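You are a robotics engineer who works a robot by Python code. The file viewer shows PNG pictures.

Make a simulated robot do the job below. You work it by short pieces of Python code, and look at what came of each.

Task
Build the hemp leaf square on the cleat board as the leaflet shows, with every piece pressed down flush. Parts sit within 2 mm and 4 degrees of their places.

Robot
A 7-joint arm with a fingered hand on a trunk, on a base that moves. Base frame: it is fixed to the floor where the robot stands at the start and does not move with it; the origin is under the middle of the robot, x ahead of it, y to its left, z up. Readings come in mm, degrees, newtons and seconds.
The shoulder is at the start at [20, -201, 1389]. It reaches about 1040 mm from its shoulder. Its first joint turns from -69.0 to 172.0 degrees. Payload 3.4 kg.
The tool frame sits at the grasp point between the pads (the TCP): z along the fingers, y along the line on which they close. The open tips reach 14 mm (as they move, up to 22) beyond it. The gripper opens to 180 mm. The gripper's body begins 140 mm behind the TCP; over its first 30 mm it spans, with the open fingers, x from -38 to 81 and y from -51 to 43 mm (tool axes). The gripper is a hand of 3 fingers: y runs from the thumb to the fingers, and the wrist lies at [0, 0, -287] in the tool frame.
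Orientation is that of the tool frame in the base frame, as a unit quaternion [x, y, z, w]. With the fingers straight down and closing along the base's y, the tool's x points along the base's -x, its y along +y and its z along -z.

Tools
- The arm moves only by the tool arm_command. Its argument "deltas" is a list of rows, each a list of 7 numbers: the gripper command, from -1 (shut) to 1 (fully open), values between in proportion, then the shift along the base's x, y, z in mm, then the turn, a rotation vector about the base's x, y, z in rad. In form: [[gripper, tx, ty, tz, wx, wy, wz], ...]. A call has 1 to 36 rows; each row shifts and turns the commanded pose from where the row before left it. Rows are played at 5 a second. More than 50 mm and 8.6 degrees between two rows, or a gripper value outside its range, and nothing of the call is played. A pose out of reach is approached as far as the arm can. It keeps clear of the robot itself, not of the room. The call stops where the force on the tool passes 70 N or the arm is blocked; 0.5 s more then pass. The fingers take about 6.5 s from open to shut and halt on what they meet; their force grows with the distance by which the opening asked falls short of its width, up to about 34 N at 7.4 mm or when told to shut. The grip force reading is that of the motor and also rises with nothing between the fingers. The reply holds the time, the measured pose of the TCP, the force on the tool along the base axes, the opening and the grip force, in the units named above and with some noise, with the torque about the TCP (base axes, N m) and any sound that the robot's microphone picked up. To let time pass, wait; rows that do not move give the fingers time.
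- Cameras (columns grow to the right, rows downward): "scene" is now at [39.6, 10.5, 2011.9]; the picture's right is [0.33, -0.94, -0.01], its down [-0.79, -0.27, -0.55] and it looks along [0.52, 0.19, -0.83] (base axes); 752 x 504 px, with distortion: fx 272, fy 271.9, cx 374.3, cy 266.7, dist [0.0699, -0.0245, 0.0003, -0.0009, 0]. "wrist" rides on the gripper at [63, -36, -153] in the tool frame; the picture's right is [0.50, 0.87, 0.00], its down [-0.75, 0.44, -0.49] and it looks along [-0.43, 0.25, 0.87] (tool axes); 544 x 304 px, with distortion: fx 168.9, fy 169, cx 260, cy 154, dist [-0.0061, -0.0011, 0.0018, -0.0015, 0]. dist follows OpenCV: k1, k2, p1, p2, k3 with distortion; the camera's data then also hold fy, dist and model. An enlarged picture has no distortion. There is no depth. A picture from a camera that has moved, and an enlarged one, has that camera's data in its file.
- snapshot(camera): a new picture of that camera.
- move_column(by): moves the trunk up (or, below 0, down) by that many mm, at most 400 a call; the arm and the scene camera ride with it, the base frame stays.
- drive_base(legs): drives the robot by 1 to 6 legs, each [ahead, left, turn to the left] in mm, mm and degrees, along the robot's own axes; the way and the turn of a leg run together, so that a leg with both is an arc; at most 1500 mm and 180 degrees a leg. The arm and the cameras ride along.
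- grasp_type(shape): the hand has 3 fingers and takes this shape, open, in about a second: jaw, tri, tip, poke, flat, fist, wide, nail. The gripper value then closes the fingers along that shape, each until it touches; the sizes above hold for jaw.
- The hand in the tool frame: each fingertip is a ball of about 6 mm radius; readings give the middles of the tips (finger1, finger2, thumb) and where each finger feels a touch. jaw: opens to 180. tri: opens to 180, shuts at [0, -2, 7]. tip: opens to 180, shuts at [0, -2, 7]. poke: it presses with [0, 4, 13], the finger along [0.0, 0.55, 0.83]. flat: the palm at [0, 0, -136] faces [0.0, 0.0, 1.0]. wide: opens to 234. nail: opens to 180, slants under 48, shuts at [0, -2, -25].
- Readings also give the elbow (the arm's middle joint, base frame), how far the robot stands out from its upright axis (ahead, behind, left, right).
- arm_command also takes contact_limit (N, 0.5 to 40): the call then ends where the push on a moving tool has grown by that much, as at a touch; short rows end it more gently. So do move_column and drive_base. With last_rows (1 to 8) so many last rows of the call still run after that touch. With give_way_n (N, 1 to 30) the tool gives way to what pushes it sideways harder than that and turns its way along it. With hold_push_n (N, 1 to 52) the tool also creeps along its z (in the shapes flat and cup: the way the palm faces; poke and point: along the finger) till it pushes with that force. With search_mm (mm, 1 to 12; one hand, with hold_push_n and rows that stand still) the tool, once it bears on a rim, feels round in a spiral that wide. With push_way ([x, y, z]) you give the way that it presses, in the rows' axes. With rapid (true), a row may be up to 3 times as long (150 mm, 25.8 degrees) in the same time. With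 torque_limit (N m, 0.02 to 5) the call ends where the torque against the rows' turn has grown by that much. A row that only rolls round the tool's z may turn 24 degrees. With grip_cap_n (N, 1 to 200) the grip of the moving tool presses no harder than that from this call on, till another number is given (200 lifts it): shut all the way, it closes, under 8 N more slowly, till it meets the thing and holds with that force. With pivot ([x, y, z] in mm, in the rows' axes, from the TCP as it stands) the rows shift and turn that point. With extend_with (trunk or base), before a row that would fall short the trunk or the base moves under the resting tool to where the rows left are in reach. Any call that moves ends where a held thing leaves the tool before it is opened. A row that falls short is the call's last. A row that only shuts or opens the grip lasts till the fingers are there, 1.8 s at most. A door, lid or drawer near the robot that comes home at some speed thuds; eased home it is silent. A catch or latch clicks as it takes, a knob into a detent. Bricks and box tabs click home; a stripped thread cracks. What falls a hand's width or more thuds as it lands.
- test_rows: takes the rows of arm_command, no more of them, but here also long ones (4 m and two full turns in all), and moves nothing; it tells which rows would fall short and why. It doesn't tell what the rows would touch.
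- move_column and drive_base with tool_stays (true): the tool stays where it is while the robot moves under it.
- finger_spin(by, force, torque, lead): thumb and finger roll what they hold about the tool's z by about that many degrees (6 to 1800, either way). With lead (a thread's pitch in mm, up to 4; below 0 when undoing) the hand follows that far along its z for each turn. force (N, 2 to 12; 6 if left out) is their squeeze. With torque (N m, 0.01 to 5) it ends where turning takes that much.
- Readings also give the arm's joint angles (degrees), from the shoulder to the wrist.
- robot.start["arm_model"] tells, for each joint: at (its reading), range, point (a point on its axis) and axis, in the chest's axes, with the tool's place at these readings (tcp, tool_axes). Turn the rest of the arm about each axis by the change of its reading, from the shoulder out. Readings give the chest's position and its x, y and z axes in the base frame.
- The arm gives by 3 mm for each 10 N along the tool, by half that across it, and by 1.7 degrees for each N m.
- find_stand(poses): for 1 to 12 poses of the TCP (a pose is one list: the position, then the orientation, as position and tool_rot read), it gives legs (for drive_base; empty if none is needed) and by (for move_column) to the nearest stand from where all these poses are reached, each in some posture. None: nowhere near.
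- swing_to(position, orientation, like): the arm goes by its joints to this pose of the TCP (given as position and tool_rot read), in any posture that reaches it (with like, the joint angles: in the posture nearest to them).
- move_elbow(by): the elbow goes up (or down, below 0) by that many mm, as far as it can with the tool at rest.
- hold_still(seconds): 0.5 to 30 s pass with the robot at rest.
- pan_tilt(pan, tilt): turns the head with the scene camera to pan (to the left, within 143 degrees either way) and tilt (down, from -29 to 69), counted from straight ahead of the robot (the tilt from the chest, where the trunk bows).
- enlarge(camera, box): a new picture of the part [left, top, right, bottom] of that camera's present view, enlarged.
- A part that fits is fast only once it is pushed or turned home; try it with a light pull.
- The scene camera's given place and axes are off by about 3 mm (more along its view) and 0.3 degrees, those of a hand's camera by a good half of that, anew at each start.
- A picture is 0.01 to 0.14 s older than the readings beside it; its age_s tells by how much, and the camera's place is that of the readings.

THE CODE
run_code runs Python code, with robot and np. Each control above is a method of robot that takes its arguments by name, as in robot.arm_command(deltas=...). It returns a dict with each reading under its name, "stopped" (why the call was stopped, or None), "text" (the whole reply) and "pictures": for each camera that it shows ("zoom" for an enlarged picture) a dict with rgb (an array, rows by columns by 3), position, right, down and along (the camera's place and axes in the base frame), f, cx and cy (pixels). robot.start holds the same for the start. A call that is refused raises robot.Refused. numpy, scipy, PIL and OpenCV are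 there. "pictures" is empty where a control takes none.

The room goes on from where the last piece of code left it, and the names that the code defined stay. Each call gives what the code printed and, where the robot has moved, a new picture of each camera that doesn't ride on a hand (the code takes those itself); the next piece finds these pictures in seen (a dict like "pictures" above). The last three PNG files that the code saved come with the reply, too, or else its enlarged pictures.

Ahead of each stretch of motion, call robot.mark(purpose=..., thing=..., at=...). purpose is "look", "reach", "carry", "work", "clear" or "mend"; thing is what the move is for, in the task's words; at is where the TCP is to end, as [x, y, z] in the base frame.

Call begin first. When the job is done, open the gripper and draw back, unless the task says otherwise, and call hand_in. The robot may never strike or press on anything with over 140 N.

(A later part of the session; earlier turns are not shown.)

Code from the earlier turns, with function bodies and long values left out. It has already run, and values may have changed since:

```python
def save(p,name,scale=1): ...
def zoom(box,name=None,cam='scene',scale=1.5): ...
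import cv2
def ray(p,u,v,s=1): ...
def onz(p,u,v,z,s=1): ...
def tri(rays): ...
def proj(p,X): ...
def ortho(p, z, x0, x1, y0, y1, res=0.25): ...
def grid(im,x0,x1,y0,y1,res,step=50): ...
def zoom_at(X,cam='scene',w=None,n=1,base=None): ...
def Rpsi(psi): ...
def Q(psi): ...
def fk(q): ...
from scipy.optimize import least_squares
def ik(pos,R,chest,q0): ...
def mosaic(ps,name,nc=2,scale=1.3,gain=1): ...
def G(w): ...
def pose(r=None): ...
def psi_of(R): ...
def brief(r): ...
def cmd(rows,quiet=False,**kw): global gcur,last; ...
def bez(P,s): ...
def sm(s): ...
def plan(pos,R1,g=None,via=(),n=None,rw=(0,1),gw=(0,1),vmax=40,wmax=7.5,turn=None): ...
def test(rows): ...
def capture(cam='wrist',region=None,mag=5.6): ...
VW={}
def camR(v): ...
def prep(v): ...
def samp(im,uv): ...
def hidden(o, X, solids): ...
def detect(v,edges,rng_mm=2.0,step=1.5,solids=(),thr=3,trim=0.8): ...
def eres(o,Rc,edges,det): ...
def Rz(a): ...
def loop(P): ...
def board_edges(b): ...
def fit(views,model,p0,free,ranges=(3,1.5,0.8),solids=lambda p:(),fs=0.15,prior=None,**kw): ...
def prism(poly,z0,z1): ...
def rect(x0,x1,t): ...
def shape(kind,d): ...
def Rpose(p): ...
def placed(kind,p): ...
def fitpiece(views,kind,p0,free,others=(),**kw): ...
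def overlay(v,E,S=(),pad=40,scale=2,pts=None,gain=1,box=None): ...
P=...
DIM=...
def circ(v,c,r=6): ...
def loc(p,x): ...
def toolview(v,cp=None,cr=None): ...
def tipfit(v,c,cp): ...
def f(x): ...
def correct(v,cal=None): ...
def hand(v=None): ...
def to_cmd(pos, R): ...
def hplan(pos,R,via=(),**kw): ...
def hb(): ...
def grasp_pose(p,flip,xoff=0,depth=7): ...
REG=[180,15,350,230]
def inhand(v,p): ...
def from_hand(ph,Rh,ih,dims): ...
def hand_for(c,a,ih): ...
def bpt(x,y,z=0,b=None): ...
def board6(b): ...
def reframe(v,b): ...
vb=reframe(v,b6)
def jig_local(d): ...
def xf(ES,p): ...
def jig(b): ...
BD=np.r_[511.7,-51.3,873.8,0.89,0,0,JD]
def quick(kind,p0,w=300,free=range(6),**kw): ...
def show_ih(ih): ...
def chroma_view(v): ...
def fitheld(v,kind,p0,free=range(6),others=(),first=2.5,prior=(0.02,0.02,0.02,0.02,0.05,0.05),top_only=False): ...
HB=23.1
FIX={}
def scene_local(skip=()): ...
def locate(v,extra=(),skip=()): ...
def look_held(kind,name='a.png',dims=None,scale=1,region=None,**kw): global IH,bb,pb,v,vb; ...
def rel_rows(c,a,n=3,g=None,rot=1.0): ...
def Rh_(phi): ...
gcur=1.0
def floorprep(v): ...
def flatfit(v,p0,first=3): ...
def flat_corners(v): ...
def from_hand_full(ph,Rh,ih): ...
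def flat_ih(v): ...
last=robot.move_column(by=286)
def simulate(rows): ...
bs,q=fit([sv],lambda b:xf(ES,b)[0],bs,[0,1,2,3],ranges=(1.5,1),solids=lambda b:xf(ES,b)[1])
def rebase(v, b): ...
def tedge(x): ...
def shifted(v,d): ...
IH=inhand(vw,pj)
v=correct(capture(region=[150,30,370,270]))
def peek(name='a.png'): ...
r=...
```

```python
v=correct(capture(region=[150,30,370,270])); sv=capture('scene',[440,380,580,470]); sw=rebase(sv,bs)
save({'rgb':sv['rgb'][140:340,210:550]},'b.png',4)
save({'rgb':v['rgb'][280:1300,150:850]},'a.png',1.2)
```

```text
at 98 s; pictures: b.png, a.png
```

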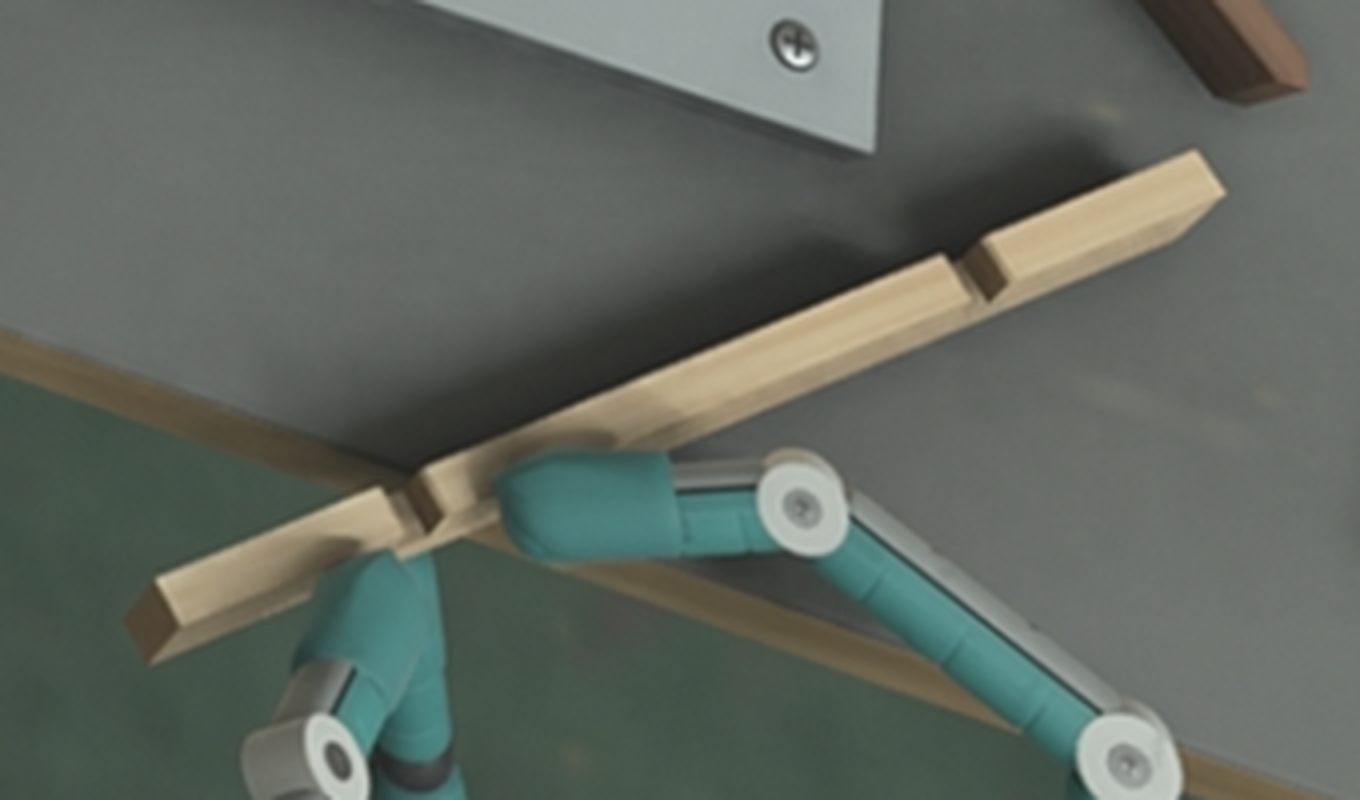

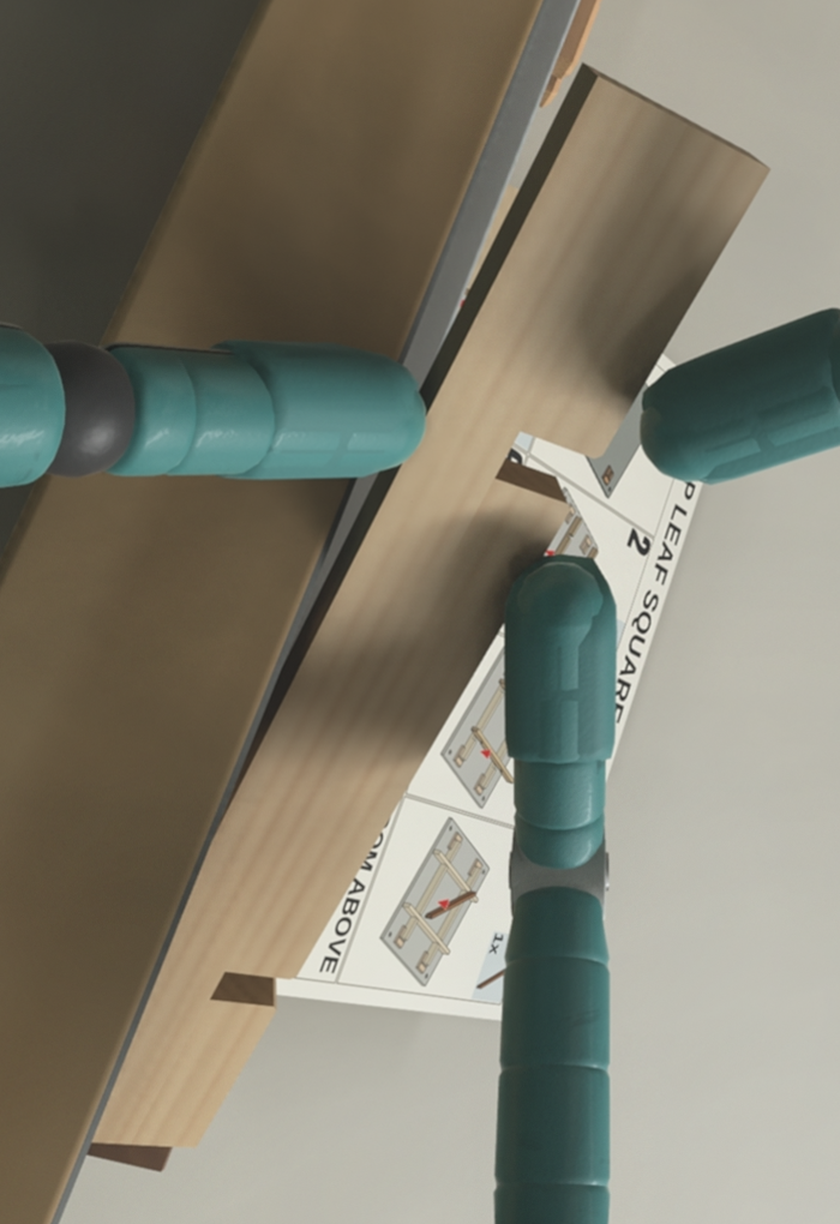

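```python
vw=shifted(v,np.array([2.15,0.89,2.49]))
Hh=23.1;Ll=97.5;tt=3.5
ow=np.array([[Ll,tt,-Hh],[Ll,-tt,-Hh],[Ll,tt,0],[-Ll,tt,0],[56.3,tt,-11.6],[49.1,tt,-11.6],[-49.1,tt,-11.6],[-56.3,tt,-11.6]])
uw=(np.array([(597,71),(583,63),(770,168),(200,1146),(520,432),(495,478),(225,973),(210,1000)])+.5)/1.2-.5+[150,280]
os_=np.array([[Ll,tt,0],[Ll,-tt,0],[Ll,tt,-Hh],[Ll,-tt,-Hh],[-Ll,tt,0],[-Ll,-tt,0],[-Ll,tt,-Hh]])
us=(np.array([(182,627),(156,579),(148,666),(122,620),(1227,192),(1196,149),(1178,238)])+.5)/4-.5+[210,140]
s=least_squares(lambda x:np.r_[(proj(shifted(vw,x[6:]),loc(x,ow))-uw).ravel()*.5,(proj(sw,loc(x,os_))-us).ravel()*2,x[6:]*0.5],np.r_[366,-141,888,129.5,20,-1.5,0,0,0]); print(s.x,s.fun)
pj=np.r_[s.x[:6],DIM['A']]; vw=shifted(vw,s.x[6:]); ih=inhand(vw,pj)
print('tips in bar',(np.array(last['fingertips'])-ih[0])@ih[1]); print('touch in bar',(np.array(last['touch'][1:])-ih[0])@ih[1])
print(loc(pj,[[-Ll,-tt,-Hh],[30,-tt,-Hh],[49,-tt,-Hh]]))
```

```text
[ 367.63 -142.04  887.64  127.71   11.22   -0.72   -0.27   -0.11    0.23] [ 0.68  1.67 -0.18 -0.8  -0.36 -0.75 -1.03  1.1  -0.15 -0.44 -0.31 -0.1   0.69 -0.54  0.59 -0.06 -0.32 -0.06 -0.11  0.31  0.07  0.16  0.57 -0.17 -0.29  0.15
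  0.39 -0.12 -0.31 -0.29 -0.14 -0.05  0.12]
tips in bar [[ 66.52  12.11   3.45]
 [ 35.83   7.63   3.14]
 [ 50.45   2.02 -28.31]]
touch in bar [[ 38.84   2.42   0.08]
 [ 49.84   0.98 -22.64]]
[[ 426.15 -219.66  863.09]
 [ 348.3  -118.71  864.68]
 [ 336.69 -103.66  864.91]]
at 98 s; pictures: none, as the robot has not moved
```

```python
ph,Rh=hand(vw); piv=loc(pj,[50,0,-Hh])[0]-ph; ax=Rpose(pj)[:,0]; w=-np.radians(8)*ax
fr=np.diff(sm(np.linspace(0,1,11)))
rows=[[gcur,0,0,-2.6*f,*(w*f)] for f in fr]; test(rows)
r=cmd(rows,pivot=[float(x) for x in piv],contact_limit=3); print(r['fingertips'],r.get('touch')); peek()
sv=capture('scene',[440,380,580,470]); sw=rebase(sv,bs); save({'rgb':sv['rgb'][140:340,210:550]},'b.png',3)
for roll in (0,5,10):
    ps,q=fitheld(sw,'A',np.r_[365,-143,885.5,128,roll,0,DIM['A']],free=[0,1,3,4],first=3); print(ps[:6],q)
```

```text
every row is in reach
fingertips at the last pose, as now bent (base frame): [[314.0, -95.0, 886.0], [337.0, -118.0, 885.0], [331.0, -104.0, 853.0]]
t 100.0 pos [344.5 -92.5 882.7] psi 130.79 tilt [43.02 36.49] F [0.0, 0.5, 1.0] T [-0.02, 0.01, 0.0] w 30.3 gf 0.1 stop None
[[19.7, 10.0, -25.7], [-13.2, 9.5, -24.0], [0.1, -23.0, -25.1]] [None, [-10.8, 5.9, -18.8], [0.3, -17.7, -23.3]]
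[ 365.8  -142.92  885.5   126.82    2.64    0.  ] (437, 0.328, 0.33)
[ 365.77 -142.96  885.5   126.83    2.59    0.  ] (453, 0.361, 0.31)
[ 365.82 -142.88  885.5   126.86    3.26    0.  ] (370, 0.339, 0.32)
at 100 s; pictures: scene, a.png, b.png
```

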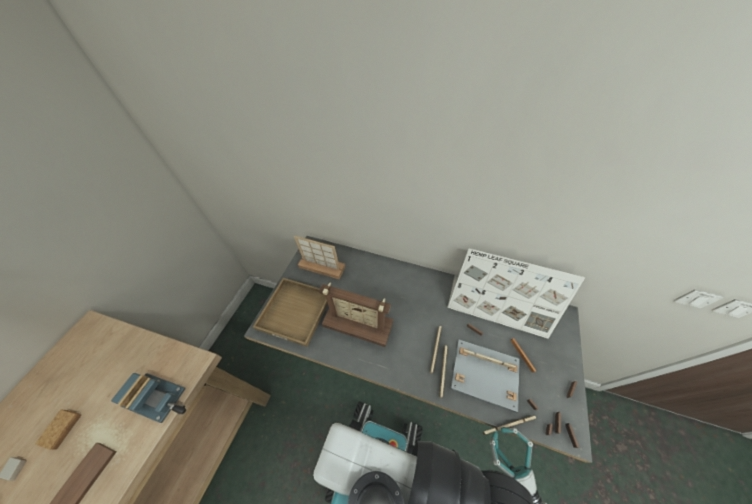

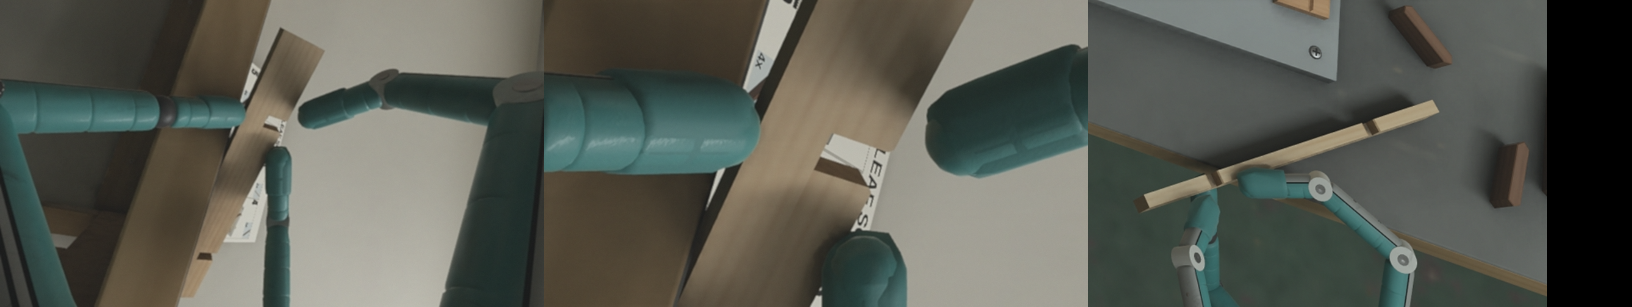

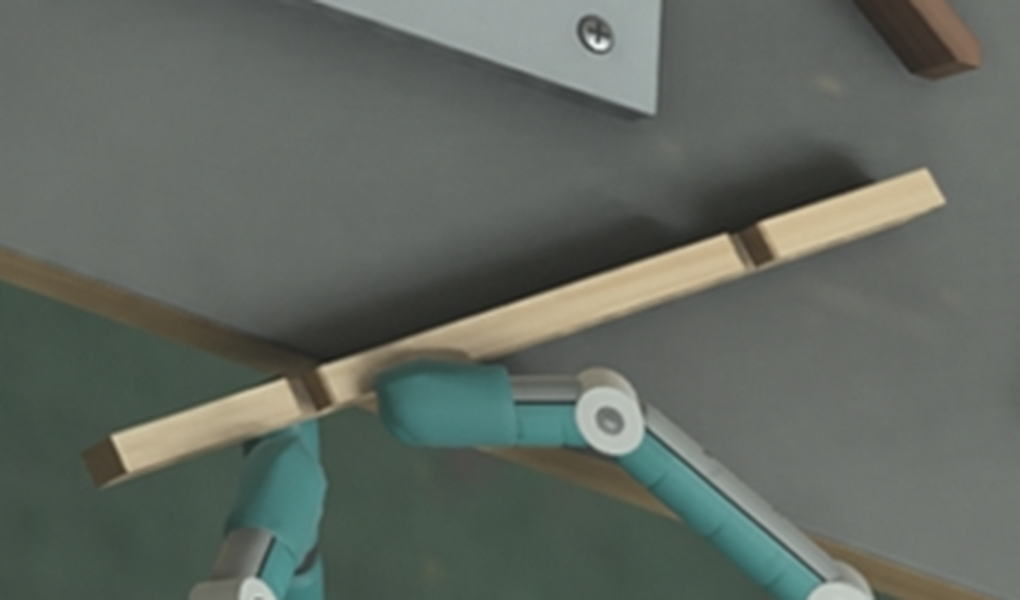

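```python
r=cmd([[G(40),0,0,-0.4,0,0,0],[G(48),0,0,0,0,0,0]]); print(r['fingertips'],r.get('touch')); peek()
sv=capture('scene',[440,380,580,470]); sw=rebase(sv,bs); save({'rgb':sv['rgb'][140:340,210:550]},'b.png',3)
ps,q=fitheld(sw,'A',np.r_[365,-143,884.8,126,0,0,DIM['A']],free=[0,1,3,4],first=3); print(ps[:6],q)
```

```text
t 101.2 pos [344.3 -92.4 883.1] psi 130.91 tilt [42.96 36.56] F [-0.2, -1.0, -0.5] T [0.02, 0.01, -0.01] w 47.7 gf 0.1 stop None
[[25.9, 15.1, -24.9], [-25.9, 15.3, -24.8], [-0.1, -30.5, -24.6]] None
[ 366.18 -144.31  884.8   127.3    -0.51    0.  ] (355, 0.37, 0.35)
at 101 s; pictures: scene, a.png, b.png
```

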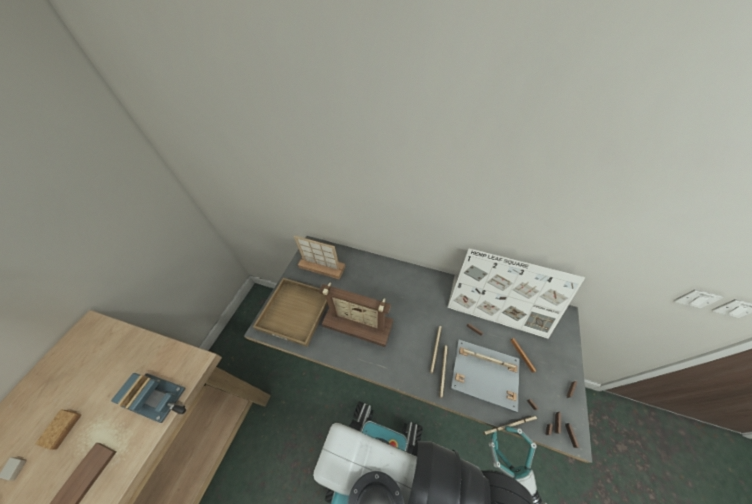

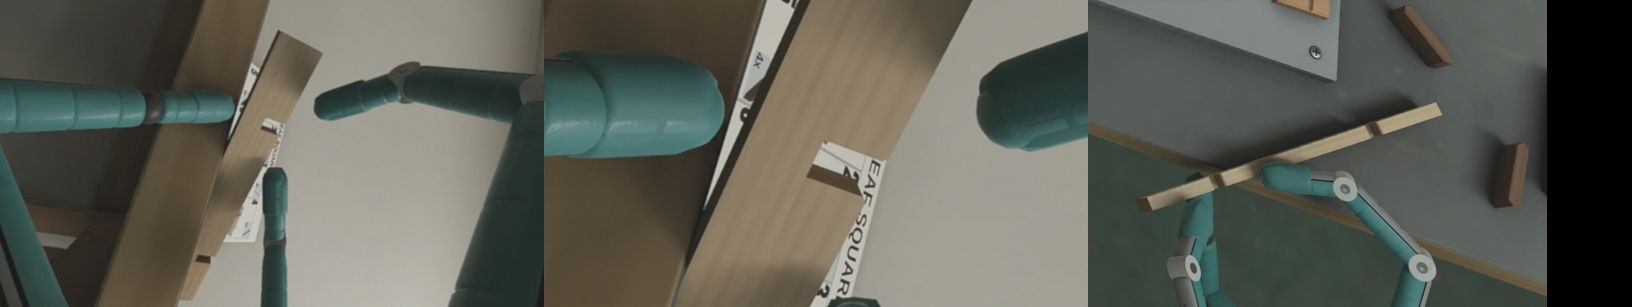

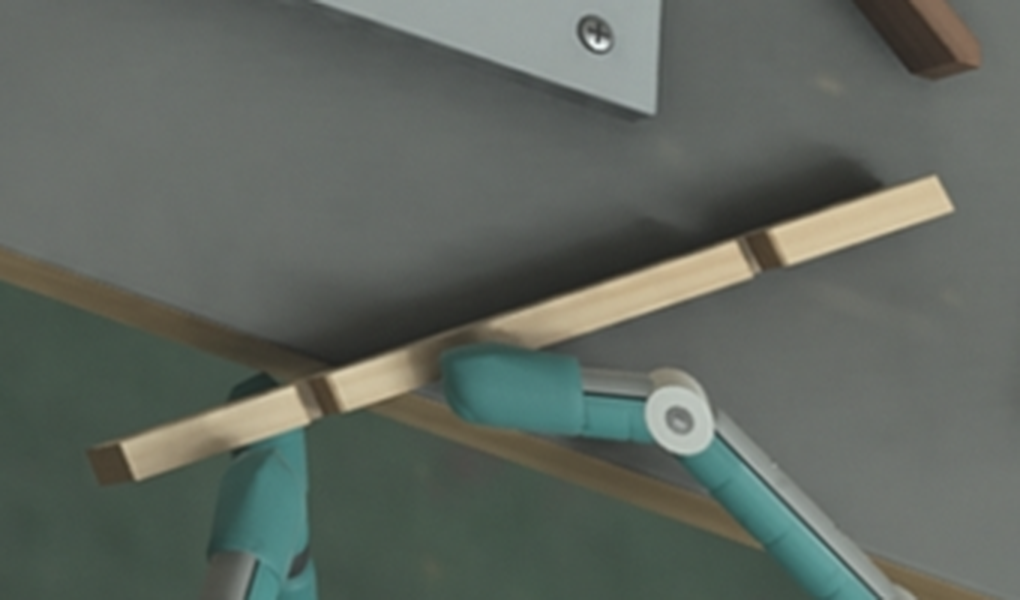

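```python
p0,R0=pose(); back=-np.array([R0[0,2],R0[1,2],0]); back/=np.linalg.norm(back)
r=cmd(plan(p0+back*55,R0,n=6),contact_limit=3); print(r['joint angles'],r['elbow'])
sv=capture('scene',[440,380,580,470]); sw=rebase(sv,bs)
ps,q=fitheld(sw,'A',np.r_[363,-146,884.8,125,0,0,DIM['A']],free=[0,1,3],first=3.5); print(ps[:6],q)
P['A1']=ps; gp,gR=grasp_pose(ps,False,depth=11)
ph,_=hand()
rows=hplan(gp+[0,0,70],gR,via=[ph+[-20,-40,110],gp+[-20,-40,130]],n=22,rw=(0.1,0.9)); test(rows)
save({'rgb':overlay(sw,*placed('A',ps),scale=2)},'a.png')
```

```text
t 104.0 pos [ 302.2 -128.8  882.1] psi 130.91 tilt [42.96 36.56] F [0.2, 0.1, 0.2] T [-0.02, 0.01, 0.02] w 47.7 gf 0.0 stop None
[-28.6, 12.0, 52.2, 74.3, 127.6, -103.0, -107.9] [-51.0, -50.9, 1055.2]
[ 362.16 -147.04  884.8   124.32    0.      0.  ] (764, 0.226, 0.45)
every row is in reach
fingertips at the last pose, as now bent (base frame): [[361.0, -113.0, 975.0], [391.0, -157.0, 975.0], [339.0, -161.0, 975.0]]
at 104 s; pictures: scene, a.png
```

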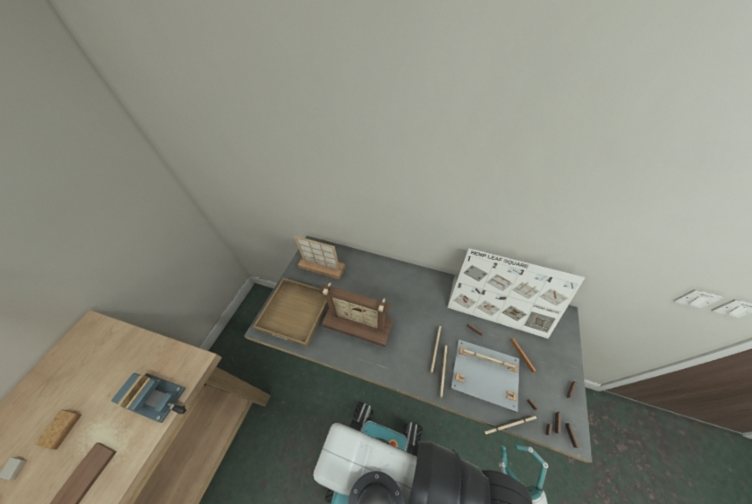

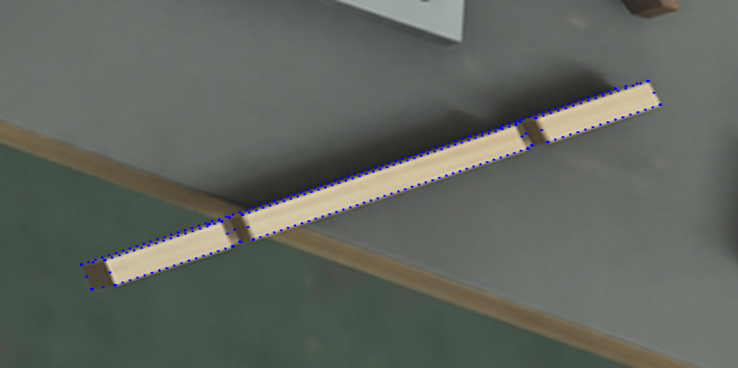

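```python
robot.mark(purpose='mend',thing='first notched bar',at=[float(x) for x in gp])
k=len(rows)//2
r=cmd(rows[:k]); print(r['joint angles'],r['elbow'])
last=robot.grasp_type(shape='jaw'); gcur=1.0
ph,_=hand()
rows=hplan(gp+[0,0,40],gR,via=[gp+[-5,-10,120]],n=24,rw=(0,0.7),g=G(32),gw=(0,0.9)); test(rows)
```

```text
t 107.3 pos [ 319.  -166.5  979.5] psi 125.62 tilt [34.33 27.56] F [0.7, -0.5, -0.3] T [0.02, -0.01, -0.02] w 47.7 gf 0.1 stop None
[-50.4, 18.1, 58.0, 132.5, 94.9, -78.2, -56.7] [-155.2, -91.4, 1149.1]
every row is in reach
fingertips at the last pose, as now bent (base frame): [[358.0, -50.0, 914.0], [451.0, -187.0, 914.0], [286.0, -198.0, 913.0]]
at 108 s; pictures: scene
```

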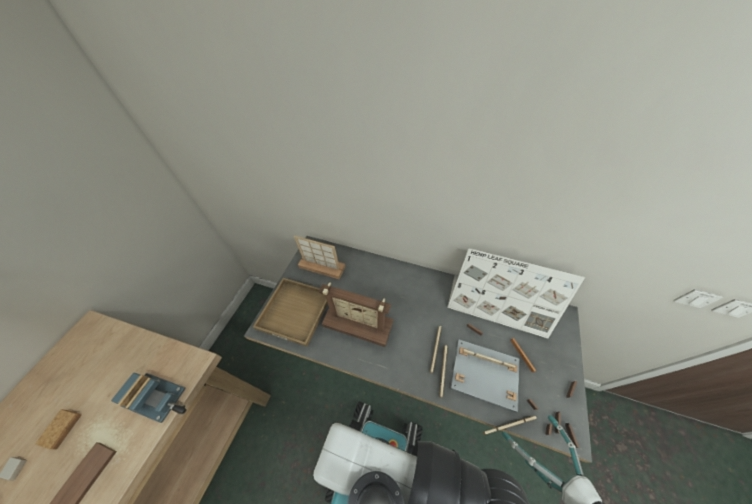

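```python
r=cmd(rows); print(r['joint angles'],r['elbow'],r['trunk travel left (down, up)'])
def look_piece(k,name='a.png',free=(0,1,2,3),first=4,others=(),scale=1,region=None,gain=1):
    global v
    v=correct(capture(region=region or REG))
    p,q=fitheld(v,k[0],P[k],free=free,first=first,others=others); print(k,P[k][:4],'->',p[:6],q); hb()
    save({'rgb':overlay(v,*placed(k[0],p),scale=scale,pad=70,gain=gain)},name); return p
p=look_piece('A1')
```

```text
t 113.4 pos [ 364.8 -145.   920.9] psi 124.21 tilt [-0.15  0.21] F [0.1, 0.2, -0.2] T [0.02, -0.03, 0.01] w 31.5 gf 0.0 stop None
[-31.3, 52.3, 11.0, 139.7, 50.4, -98.8, -1.9] [14.8, -252.3, 1177.1] [-496.0, 47.0]
A1 [ 362.16 -147.04  884.8   124.32] -> [ 361.3  -148.24  885.83  124.36    0.      0.  ] (675, 0.077, 0.8)
hand [ 365.74 -147.15  922.48] psi 124.23 tilt [-0.17  0.22]
at 113 s; pictures: scene, a.png
```

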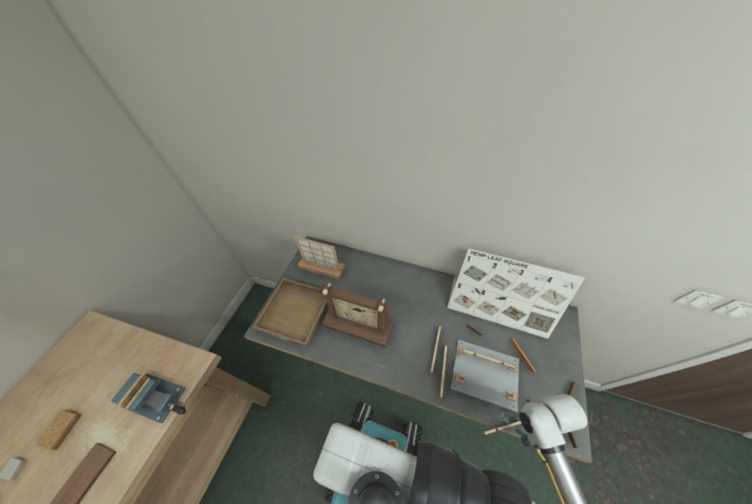

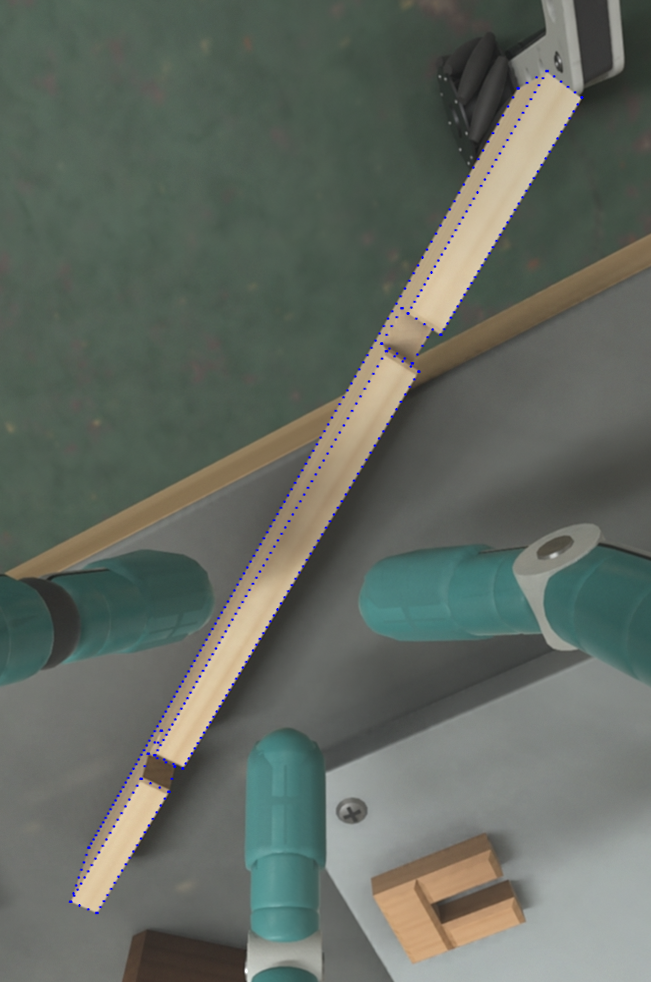

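```python
def grasp(k,p,flip,xoff=0,depth=11,wopen=26,cap=6,name='a.png',others=(),gain=1,scale=1):
    global IH,v
    P[k]=p; gp,gR=grasp_pose(p,flip,xoff,depth)
    r=cmd(hplan(gp,gR,g=G(wopen),n=6),contact_limit=4)
    if r['stopped']: return False
    r=cmd([[-1,0,0,0,0,0,0]],grip_cap_n=cap); print(r['fingertips'],r.get('touch'))
    v=correct(capture(region=REG)); ih0=((p[:3]-gp)@gR,gR.T@Rpose(p))
    p1,q=fitheld(v,k[0],from_hand(*hand(v),ih0,p[6:]),others=others,first=3); print(p1[:6],q); IH=inhand(v,p1); show_ih(IH)
    save({'rgb':overlay(v,*placed(k[0],p1),scale=scale,pad=70,gain=gain)},name); return True
grasp('A1',p,False)
tp,tR=hand_for(bpt(-52.7,0,HB+14),BD[3]+90,IH); ph,_=hand()
rows=hplan(tp,tR,via=[ph+[0,0,80],tp+[0,0,35]],n=16,rw=(0.2,0.95),vmax=32); print(len(rows)); test(rows)
```

```text
t 115.8 pos [ 364.4 -144.8  880.9] psi 124.21 tilt [-0.01 -0.26] F [1.0, -0.5, 0.2] T [0.0, -0.01, -0.05] w 25.1 gf 0.0 stop None
t 117.7 pos [ 364.5 -144.6  880.9] psi 124.21 tilt [-0.01 -0.26] F [1.1, 0.0, 0.7] T [-0.02, 0.02, 0.01] w 6.0 gf 5.6 stop None
[[5.4, 4.6, 6.5], [-5.4, 5.5, 7.6], [0.0, -10.4, 7.3]] [[2.8, 1.4, 7.8], [-3.4, 2.7, 6.7], [-0.2, -6.2, 7.0]]
[ 360.39 -146.98  883.92  123.85   -0.82    0.57] (628, 0.03, 0.96)
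in hand [ 0.39 -3.45 -4.5 ] rot [-0.91 -0.51  0.32]
16
every row is in reach
fingertips at the last pose, as now bent (base frame): [[466.0, -46.0, 901.0], [466.0, -56.0, 900.0], [450.0, -51.0, 900.0]]
at 118 s; pictures: scene, a.png
```

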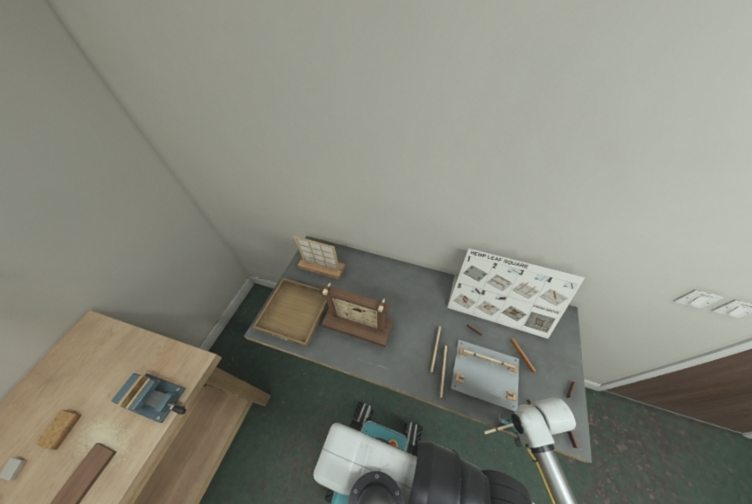

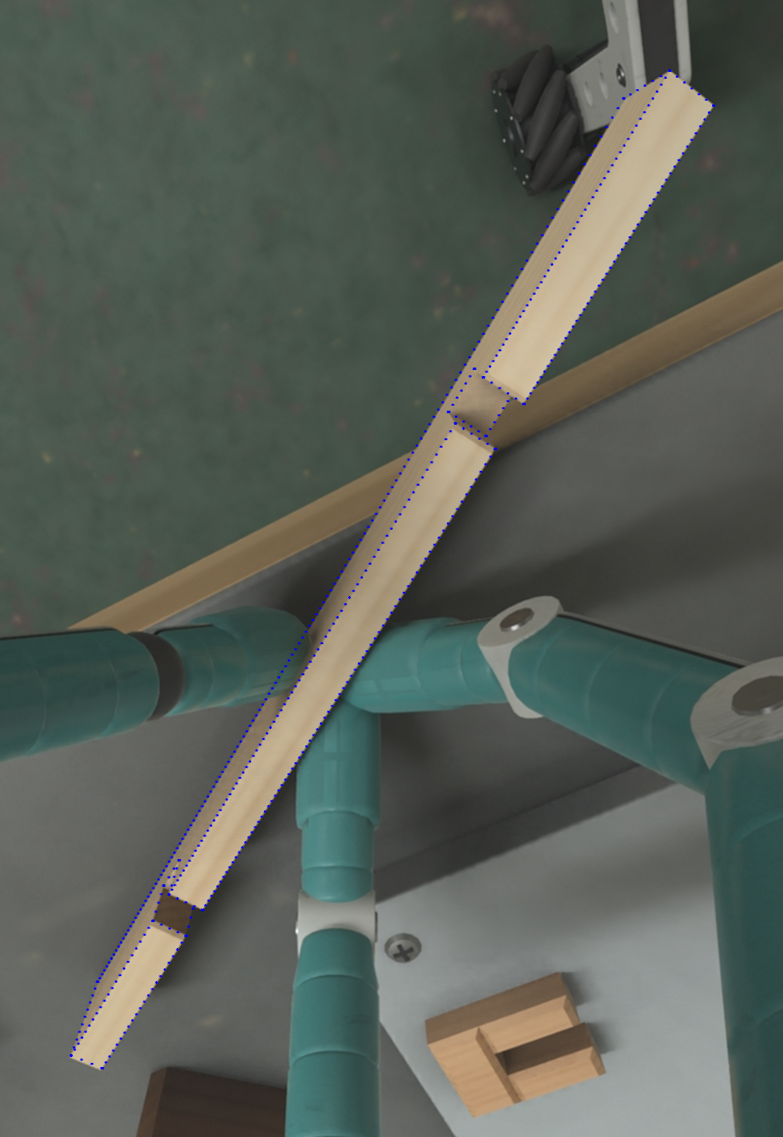

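```python
robot.mark(purpose='carry',thing='first notched bar',at=[float(x) for x in tp-[0,0,14]])
r=cmd(rows); print(r['joint angles'],r['elbow'])
if r['stopped'] is None: look_held('A',scale=0.8)
```

```text
t 122.1 pos [460.  -51.2 906.7] psi 91.29 tilt [-0.9  0.4] F [-0.5, 0.4, -0.2] T [0.03, -0.02, -0.01] w 6.0 gf 6.3 stop None
[4.0, 52.4, -24.4, 131.1, 50.5, -102.0, 45.3] [151.9, -239.6, 1146.3]
board [510.53 -51.51 874.44   0.92   0.23   0.04] (933, 0.083)
piece in board [-53.06   0.02  38.83  90.45  -0.95  -0.28] (630, 0.022, 0.94) bottom [-52.68   0.13  15.64]
in hand [ 0.29 -3.51 -4.6 ] rot [-1.82 -0.04 -0.07]
at 122 s; pictures: scene, a.png
```

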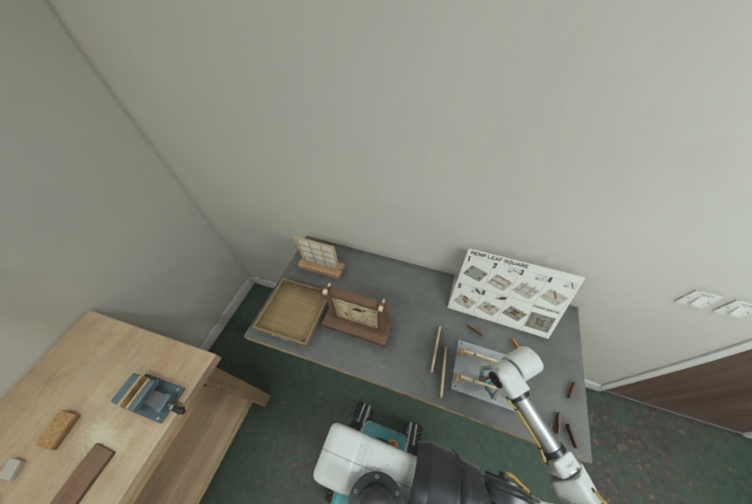

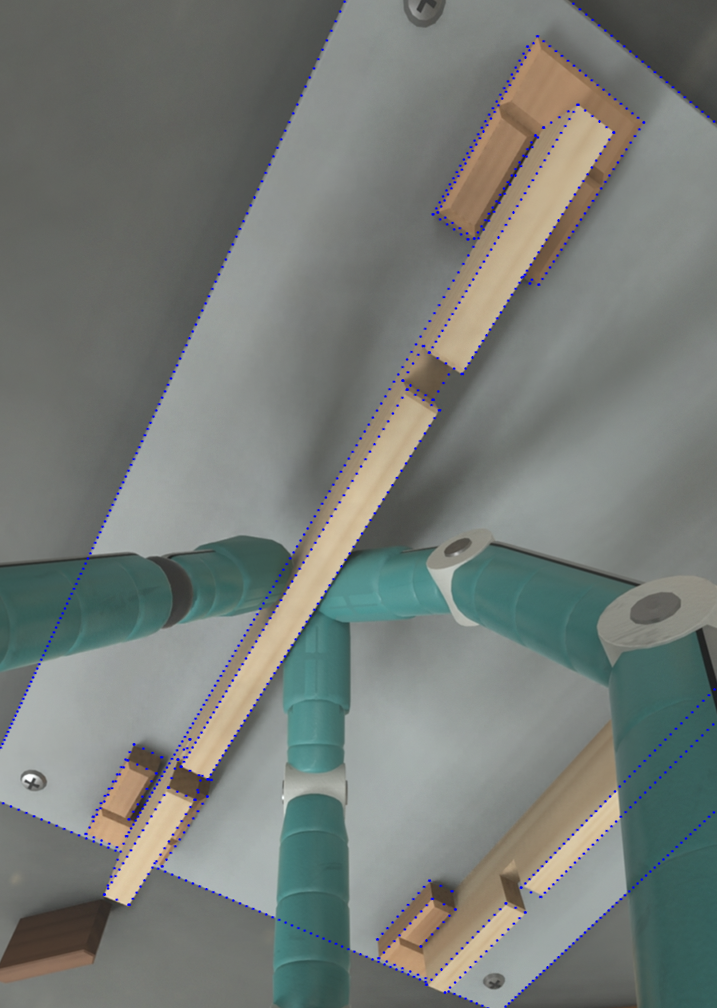

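```python
rows=rel_rows([-52.7,0,HB+10.5],90)+[[-1,0,0,-1.9,0,0,0]]*6
cmd(rows,contact_limit=5)
look_held('A',scale=0.7)
```

```text
shift [ 0.28 -0.06 -5.29] turn [-0.3   0.95 -0.45]
t 124.3 pos [462.1 -51.1 891.6] psi 90.81 tilt [-1.7   0.23] F [-0.3, 0.2, 0.8] T [-0.01, 0.05, -0.02] w 6.1 gf 6.3 stop None
board [511.66 -50.36 872.86   0.85   0.26  -0.03] (877, 0.092)
piece in board [-52.19   0.08  22.87  89.96   0.12   0.23] (597, 0.02, 0.96) bottom [-52.24  -0.02  -0.33]
in hand [ 0.38 -3.54 -4.78] rot [-1.75 -0.36 -0.07]
at 124 s; pictures: scene, a.png
```

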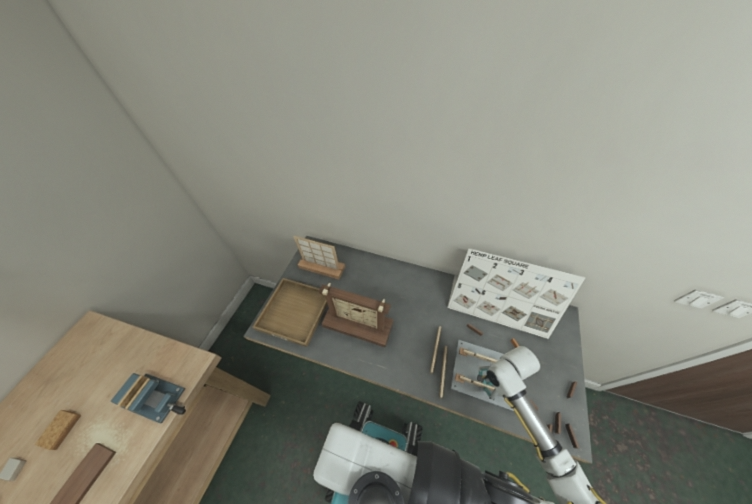

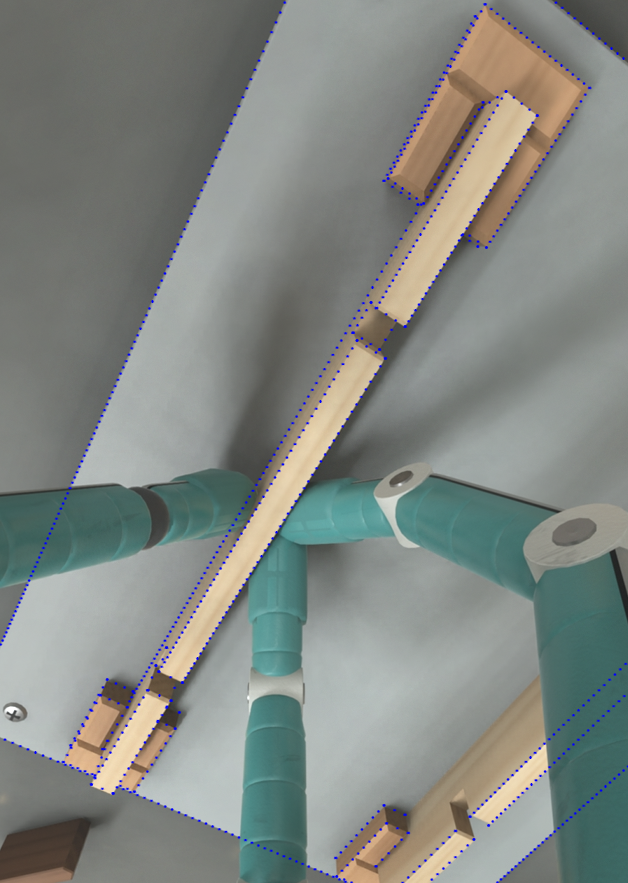

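```python
FIX['A1']=np.r_[-52.5,0,HB,90,0,0,DIM['A']]; FIX['A2'][0]=52.5
robot.mark(purpose='clear',thing='first notched bar',at=[462,-51,925])
cmd([[G(26),0,0,0,0,0,0]])
gp,gR=grasp_pose(P['B1'],True,depth=11)
robot.mark(purpose='reach',thing='first cross bar',at=[float(x) for x in gp])
ph,_=hand()
rows=hplan(gp+[0,0,30],gR,via=[ph+[0,0,75],gp+[0,0,75]],n=16,rw=(0.18,0.98),g=G(32)); print(len(rows)); test(rows)
r=cmd(rows); print(r['joint angles'],r['elbow'])
p=look_piece('B1',scale=0.8)
VW['b1']=correct(capture(region=[20,0,260,260])); save(VW['b1'],'b.png',0.6)
```

```text
t 125.7 pos [461.1 -50.8 890.2] psi 90.81 tilt [-1.7   0.23] F [0.9, -0.1, -0.5] T [0.03, 0.02, 0.03] w 25.2 gf 0.0 stop None
24
every row is in reach
fingertips at the last pose, as now bent (base frame): [[448.0, 117.0, 903.0], [481.0, 119.0, 903.0], [466.0, 89.0, 902.0]]
t 130.9 pos [465.5 110.2 911.3] psi 185.39 tilt [0.11 0.12] F [-0.3, -0.2, -1.1] T [0.03, 0.0, 0.01] w 30.5 gf 0.0 stop None
[35.0, 47.0, -65.9, 133.3, 50.7, -99.0, -20.3] [281.8, -204.2, 1165.1]
B1 [463.83 106.02 884.95   5.28] -> [462.16 105.96 886.8    5.31   0.     0.  ] (682, 0.06, 0.94)
hand [463.99 107.76 912.76] psi 185.38 tilt [0.13 0.04]
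at 131 s; pictures: scene, a.png, b.png
```

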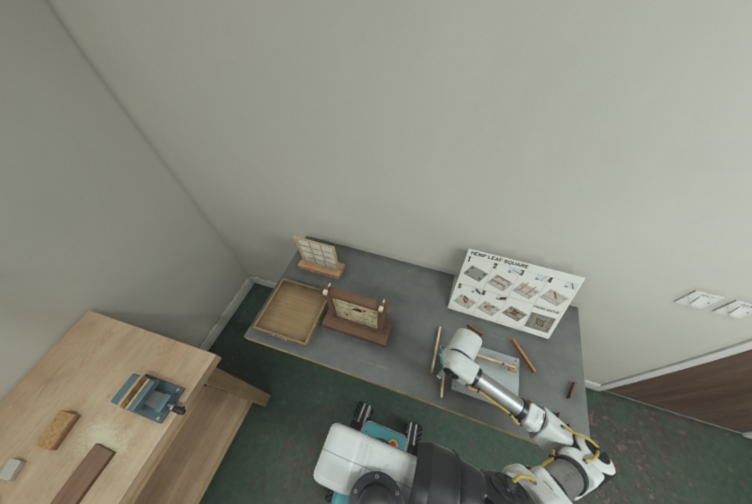

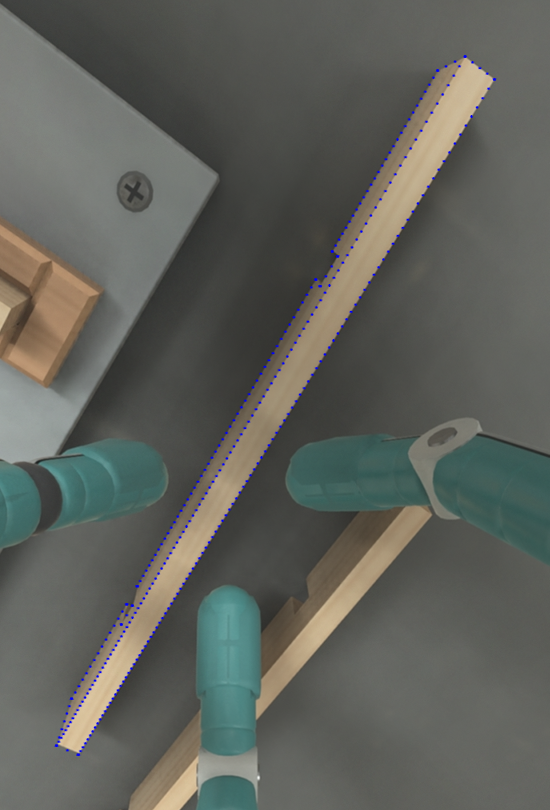

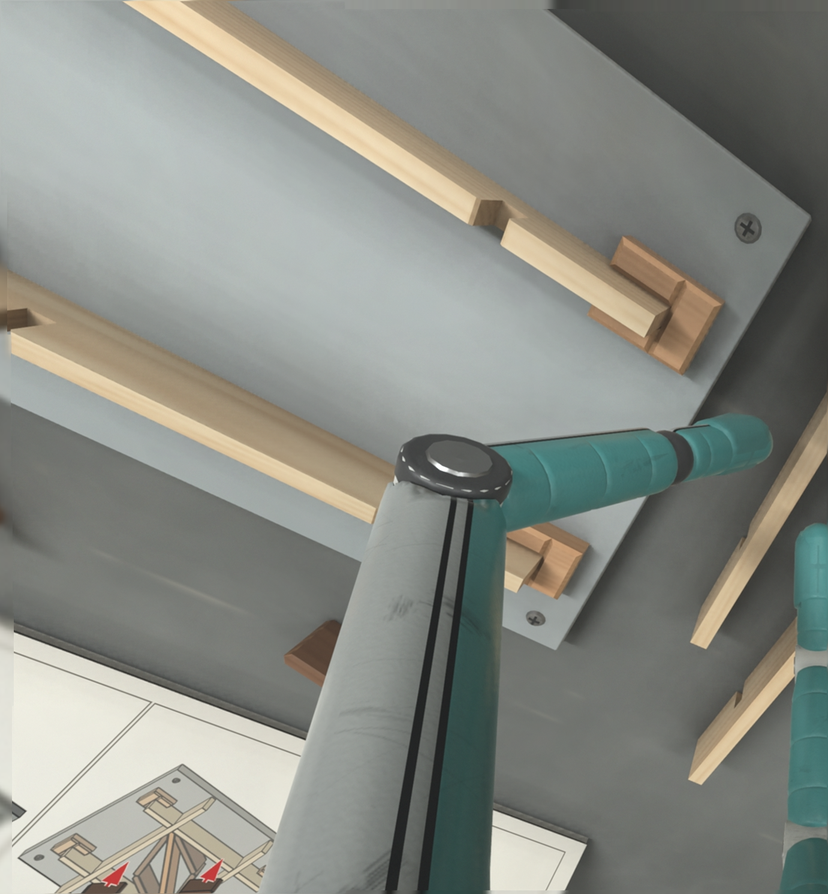

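```python
ok=grasp('B1',p,True,scale=0.7)
tp,tR=hand_for(bpt(0,-52.6,2*HB+5),BD[3],IH); ph,_=hand()
rows=hplan(tp,tR,via=[ph+[0,0,100],tp+[0,0,35]],n=18,rw=(0.2,0.95),vmax=32); print(len(rows)); test(rows)
for p_,R_ in simulate(rows)[2:12]: print(p_+R_@(IH[0]+IH[1]@[0,0,-23]))
```

```text
t 132.9 pos [461.6 110.8 880.3] psi 185.39 tilt [0.11 0.12] F [1.1, 0.6, -0.3] T [0.02, -0.02, 0.02] w 25.4 gf 0.1 stop None
t 134.7 pos [461.4 110.4 880.3] psi 185.39 tilt [0.11 0.12] F [0.2, -0.2, 0.0] T [0.0, -0.02, 0.01] w 6.9 gf 6.3 stop None
[[5.8, 5.2, 6.1], [-5.0, 5.1, 6.2], [-0.4, -10.7, 7.2]] [[5.0, 2.8, 6.0], [-3.7, 2.0, 5.5], [0.9, -6.1, 7.0]]
[462.42 106.63 885.9    4.63   2.76  -0.34] (616, 0.02, 0.98)
in hand [ 1.21 -3.22 -4.52] rot [-2.7  -0.41  0.72]
18
every row is in reach
fingertips at the last pose, as now bent (base frame): [[506.0, -96.0, 913.0], [517.0, -96.0, 913.0], [513.0, -111.0, 913.0]]
[463.26 104.44 883.12]
[464.67  98.51 895.  ]
[467.16  88.05 906.85]
[470.84  72.51 917.34]
[475.66  52.18 925.5 ]
[481.35  28.13 930.79]
[487.53   2.04 933.07]
[493.71 -24.05 932.55]
[499.4  -48.12 929.75]
[504.21 -68.47 925.33]
at 135 s; pictures: scene, a.png
```

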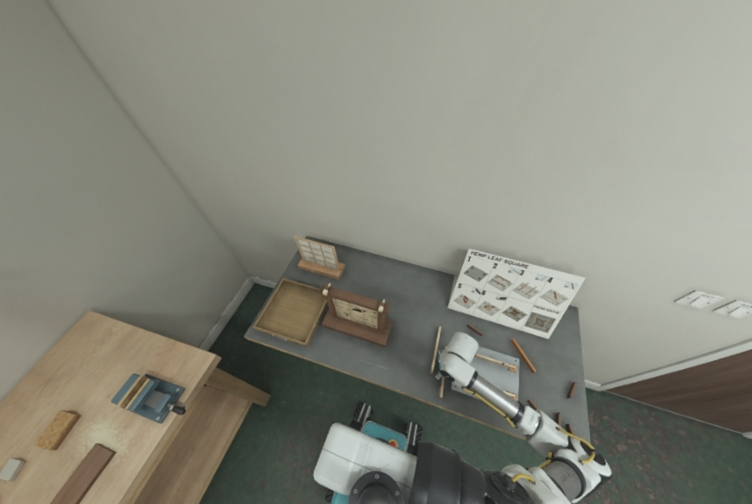

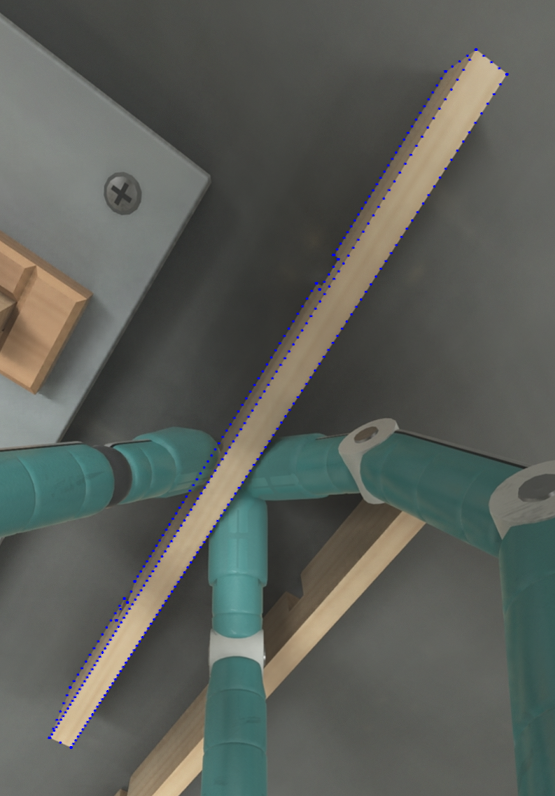

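```python
robot.mark(purpose='carry',thing='first cross bar',at=[float(x) for x in tp-[0,0,28]])
r=cmd(rows); print(r['joint angles'],r['elbow'])
def refit_fixed(keys,free=(0,1,3),held=None,update=False,first=1.2):
    for k in keys:
        oth=scene_local(skip=(k,))[1]+([] if held is None else placed(held,pb)[1])
        p,q=fitheld(vb,k[0],FIX[k],free=free,others=oth,first=first,top_only=True); print(k,p[:6],q)
        if update: FIX[k]=p
if r['stopped'] is None:
    look_held('B',scale=1,region=[60,0,440,304]); refit_fixed(['A1','A2'],held='B')
    save(v,'b.png',0.6)
```

```text
t 138.7 pos [ 512.7 -100.5  919.4] psi 181.48 tilt [-0.19 -2.64] F [-0.1, -0.2, -0.1] T [0.02, -0.02, -0.04] w 7.6 gf 5.7 stop None
[33.2, 68.6, -55.7, 123.6, 62.0, -85.9, -40.9] [216.2, -287.7, 1264.5]
board [510.57 -52.87 873.61   0.9   -0.05   0.22] (1100, 0.077)
piece in board [ -0.39 -54.02  51.52   0.47  -0.24  -1.19] (564, 0.033, 0.97) bottom [  0.1  -54.12  28.33]
in hand [ 1.74 -4.17 -4.4 ] rot [-2.31 -1.29  0.24]
A1 [-52.58  -0.06  23.1   90.01   0.     0.  ] (386, 0.074, 0.88)
A2 [52.69  0.13 23.1  89.97  0.    0.  ] (306, 0.022, 0.98)
at 139 s; pictures: scene, a.png, b.png
```

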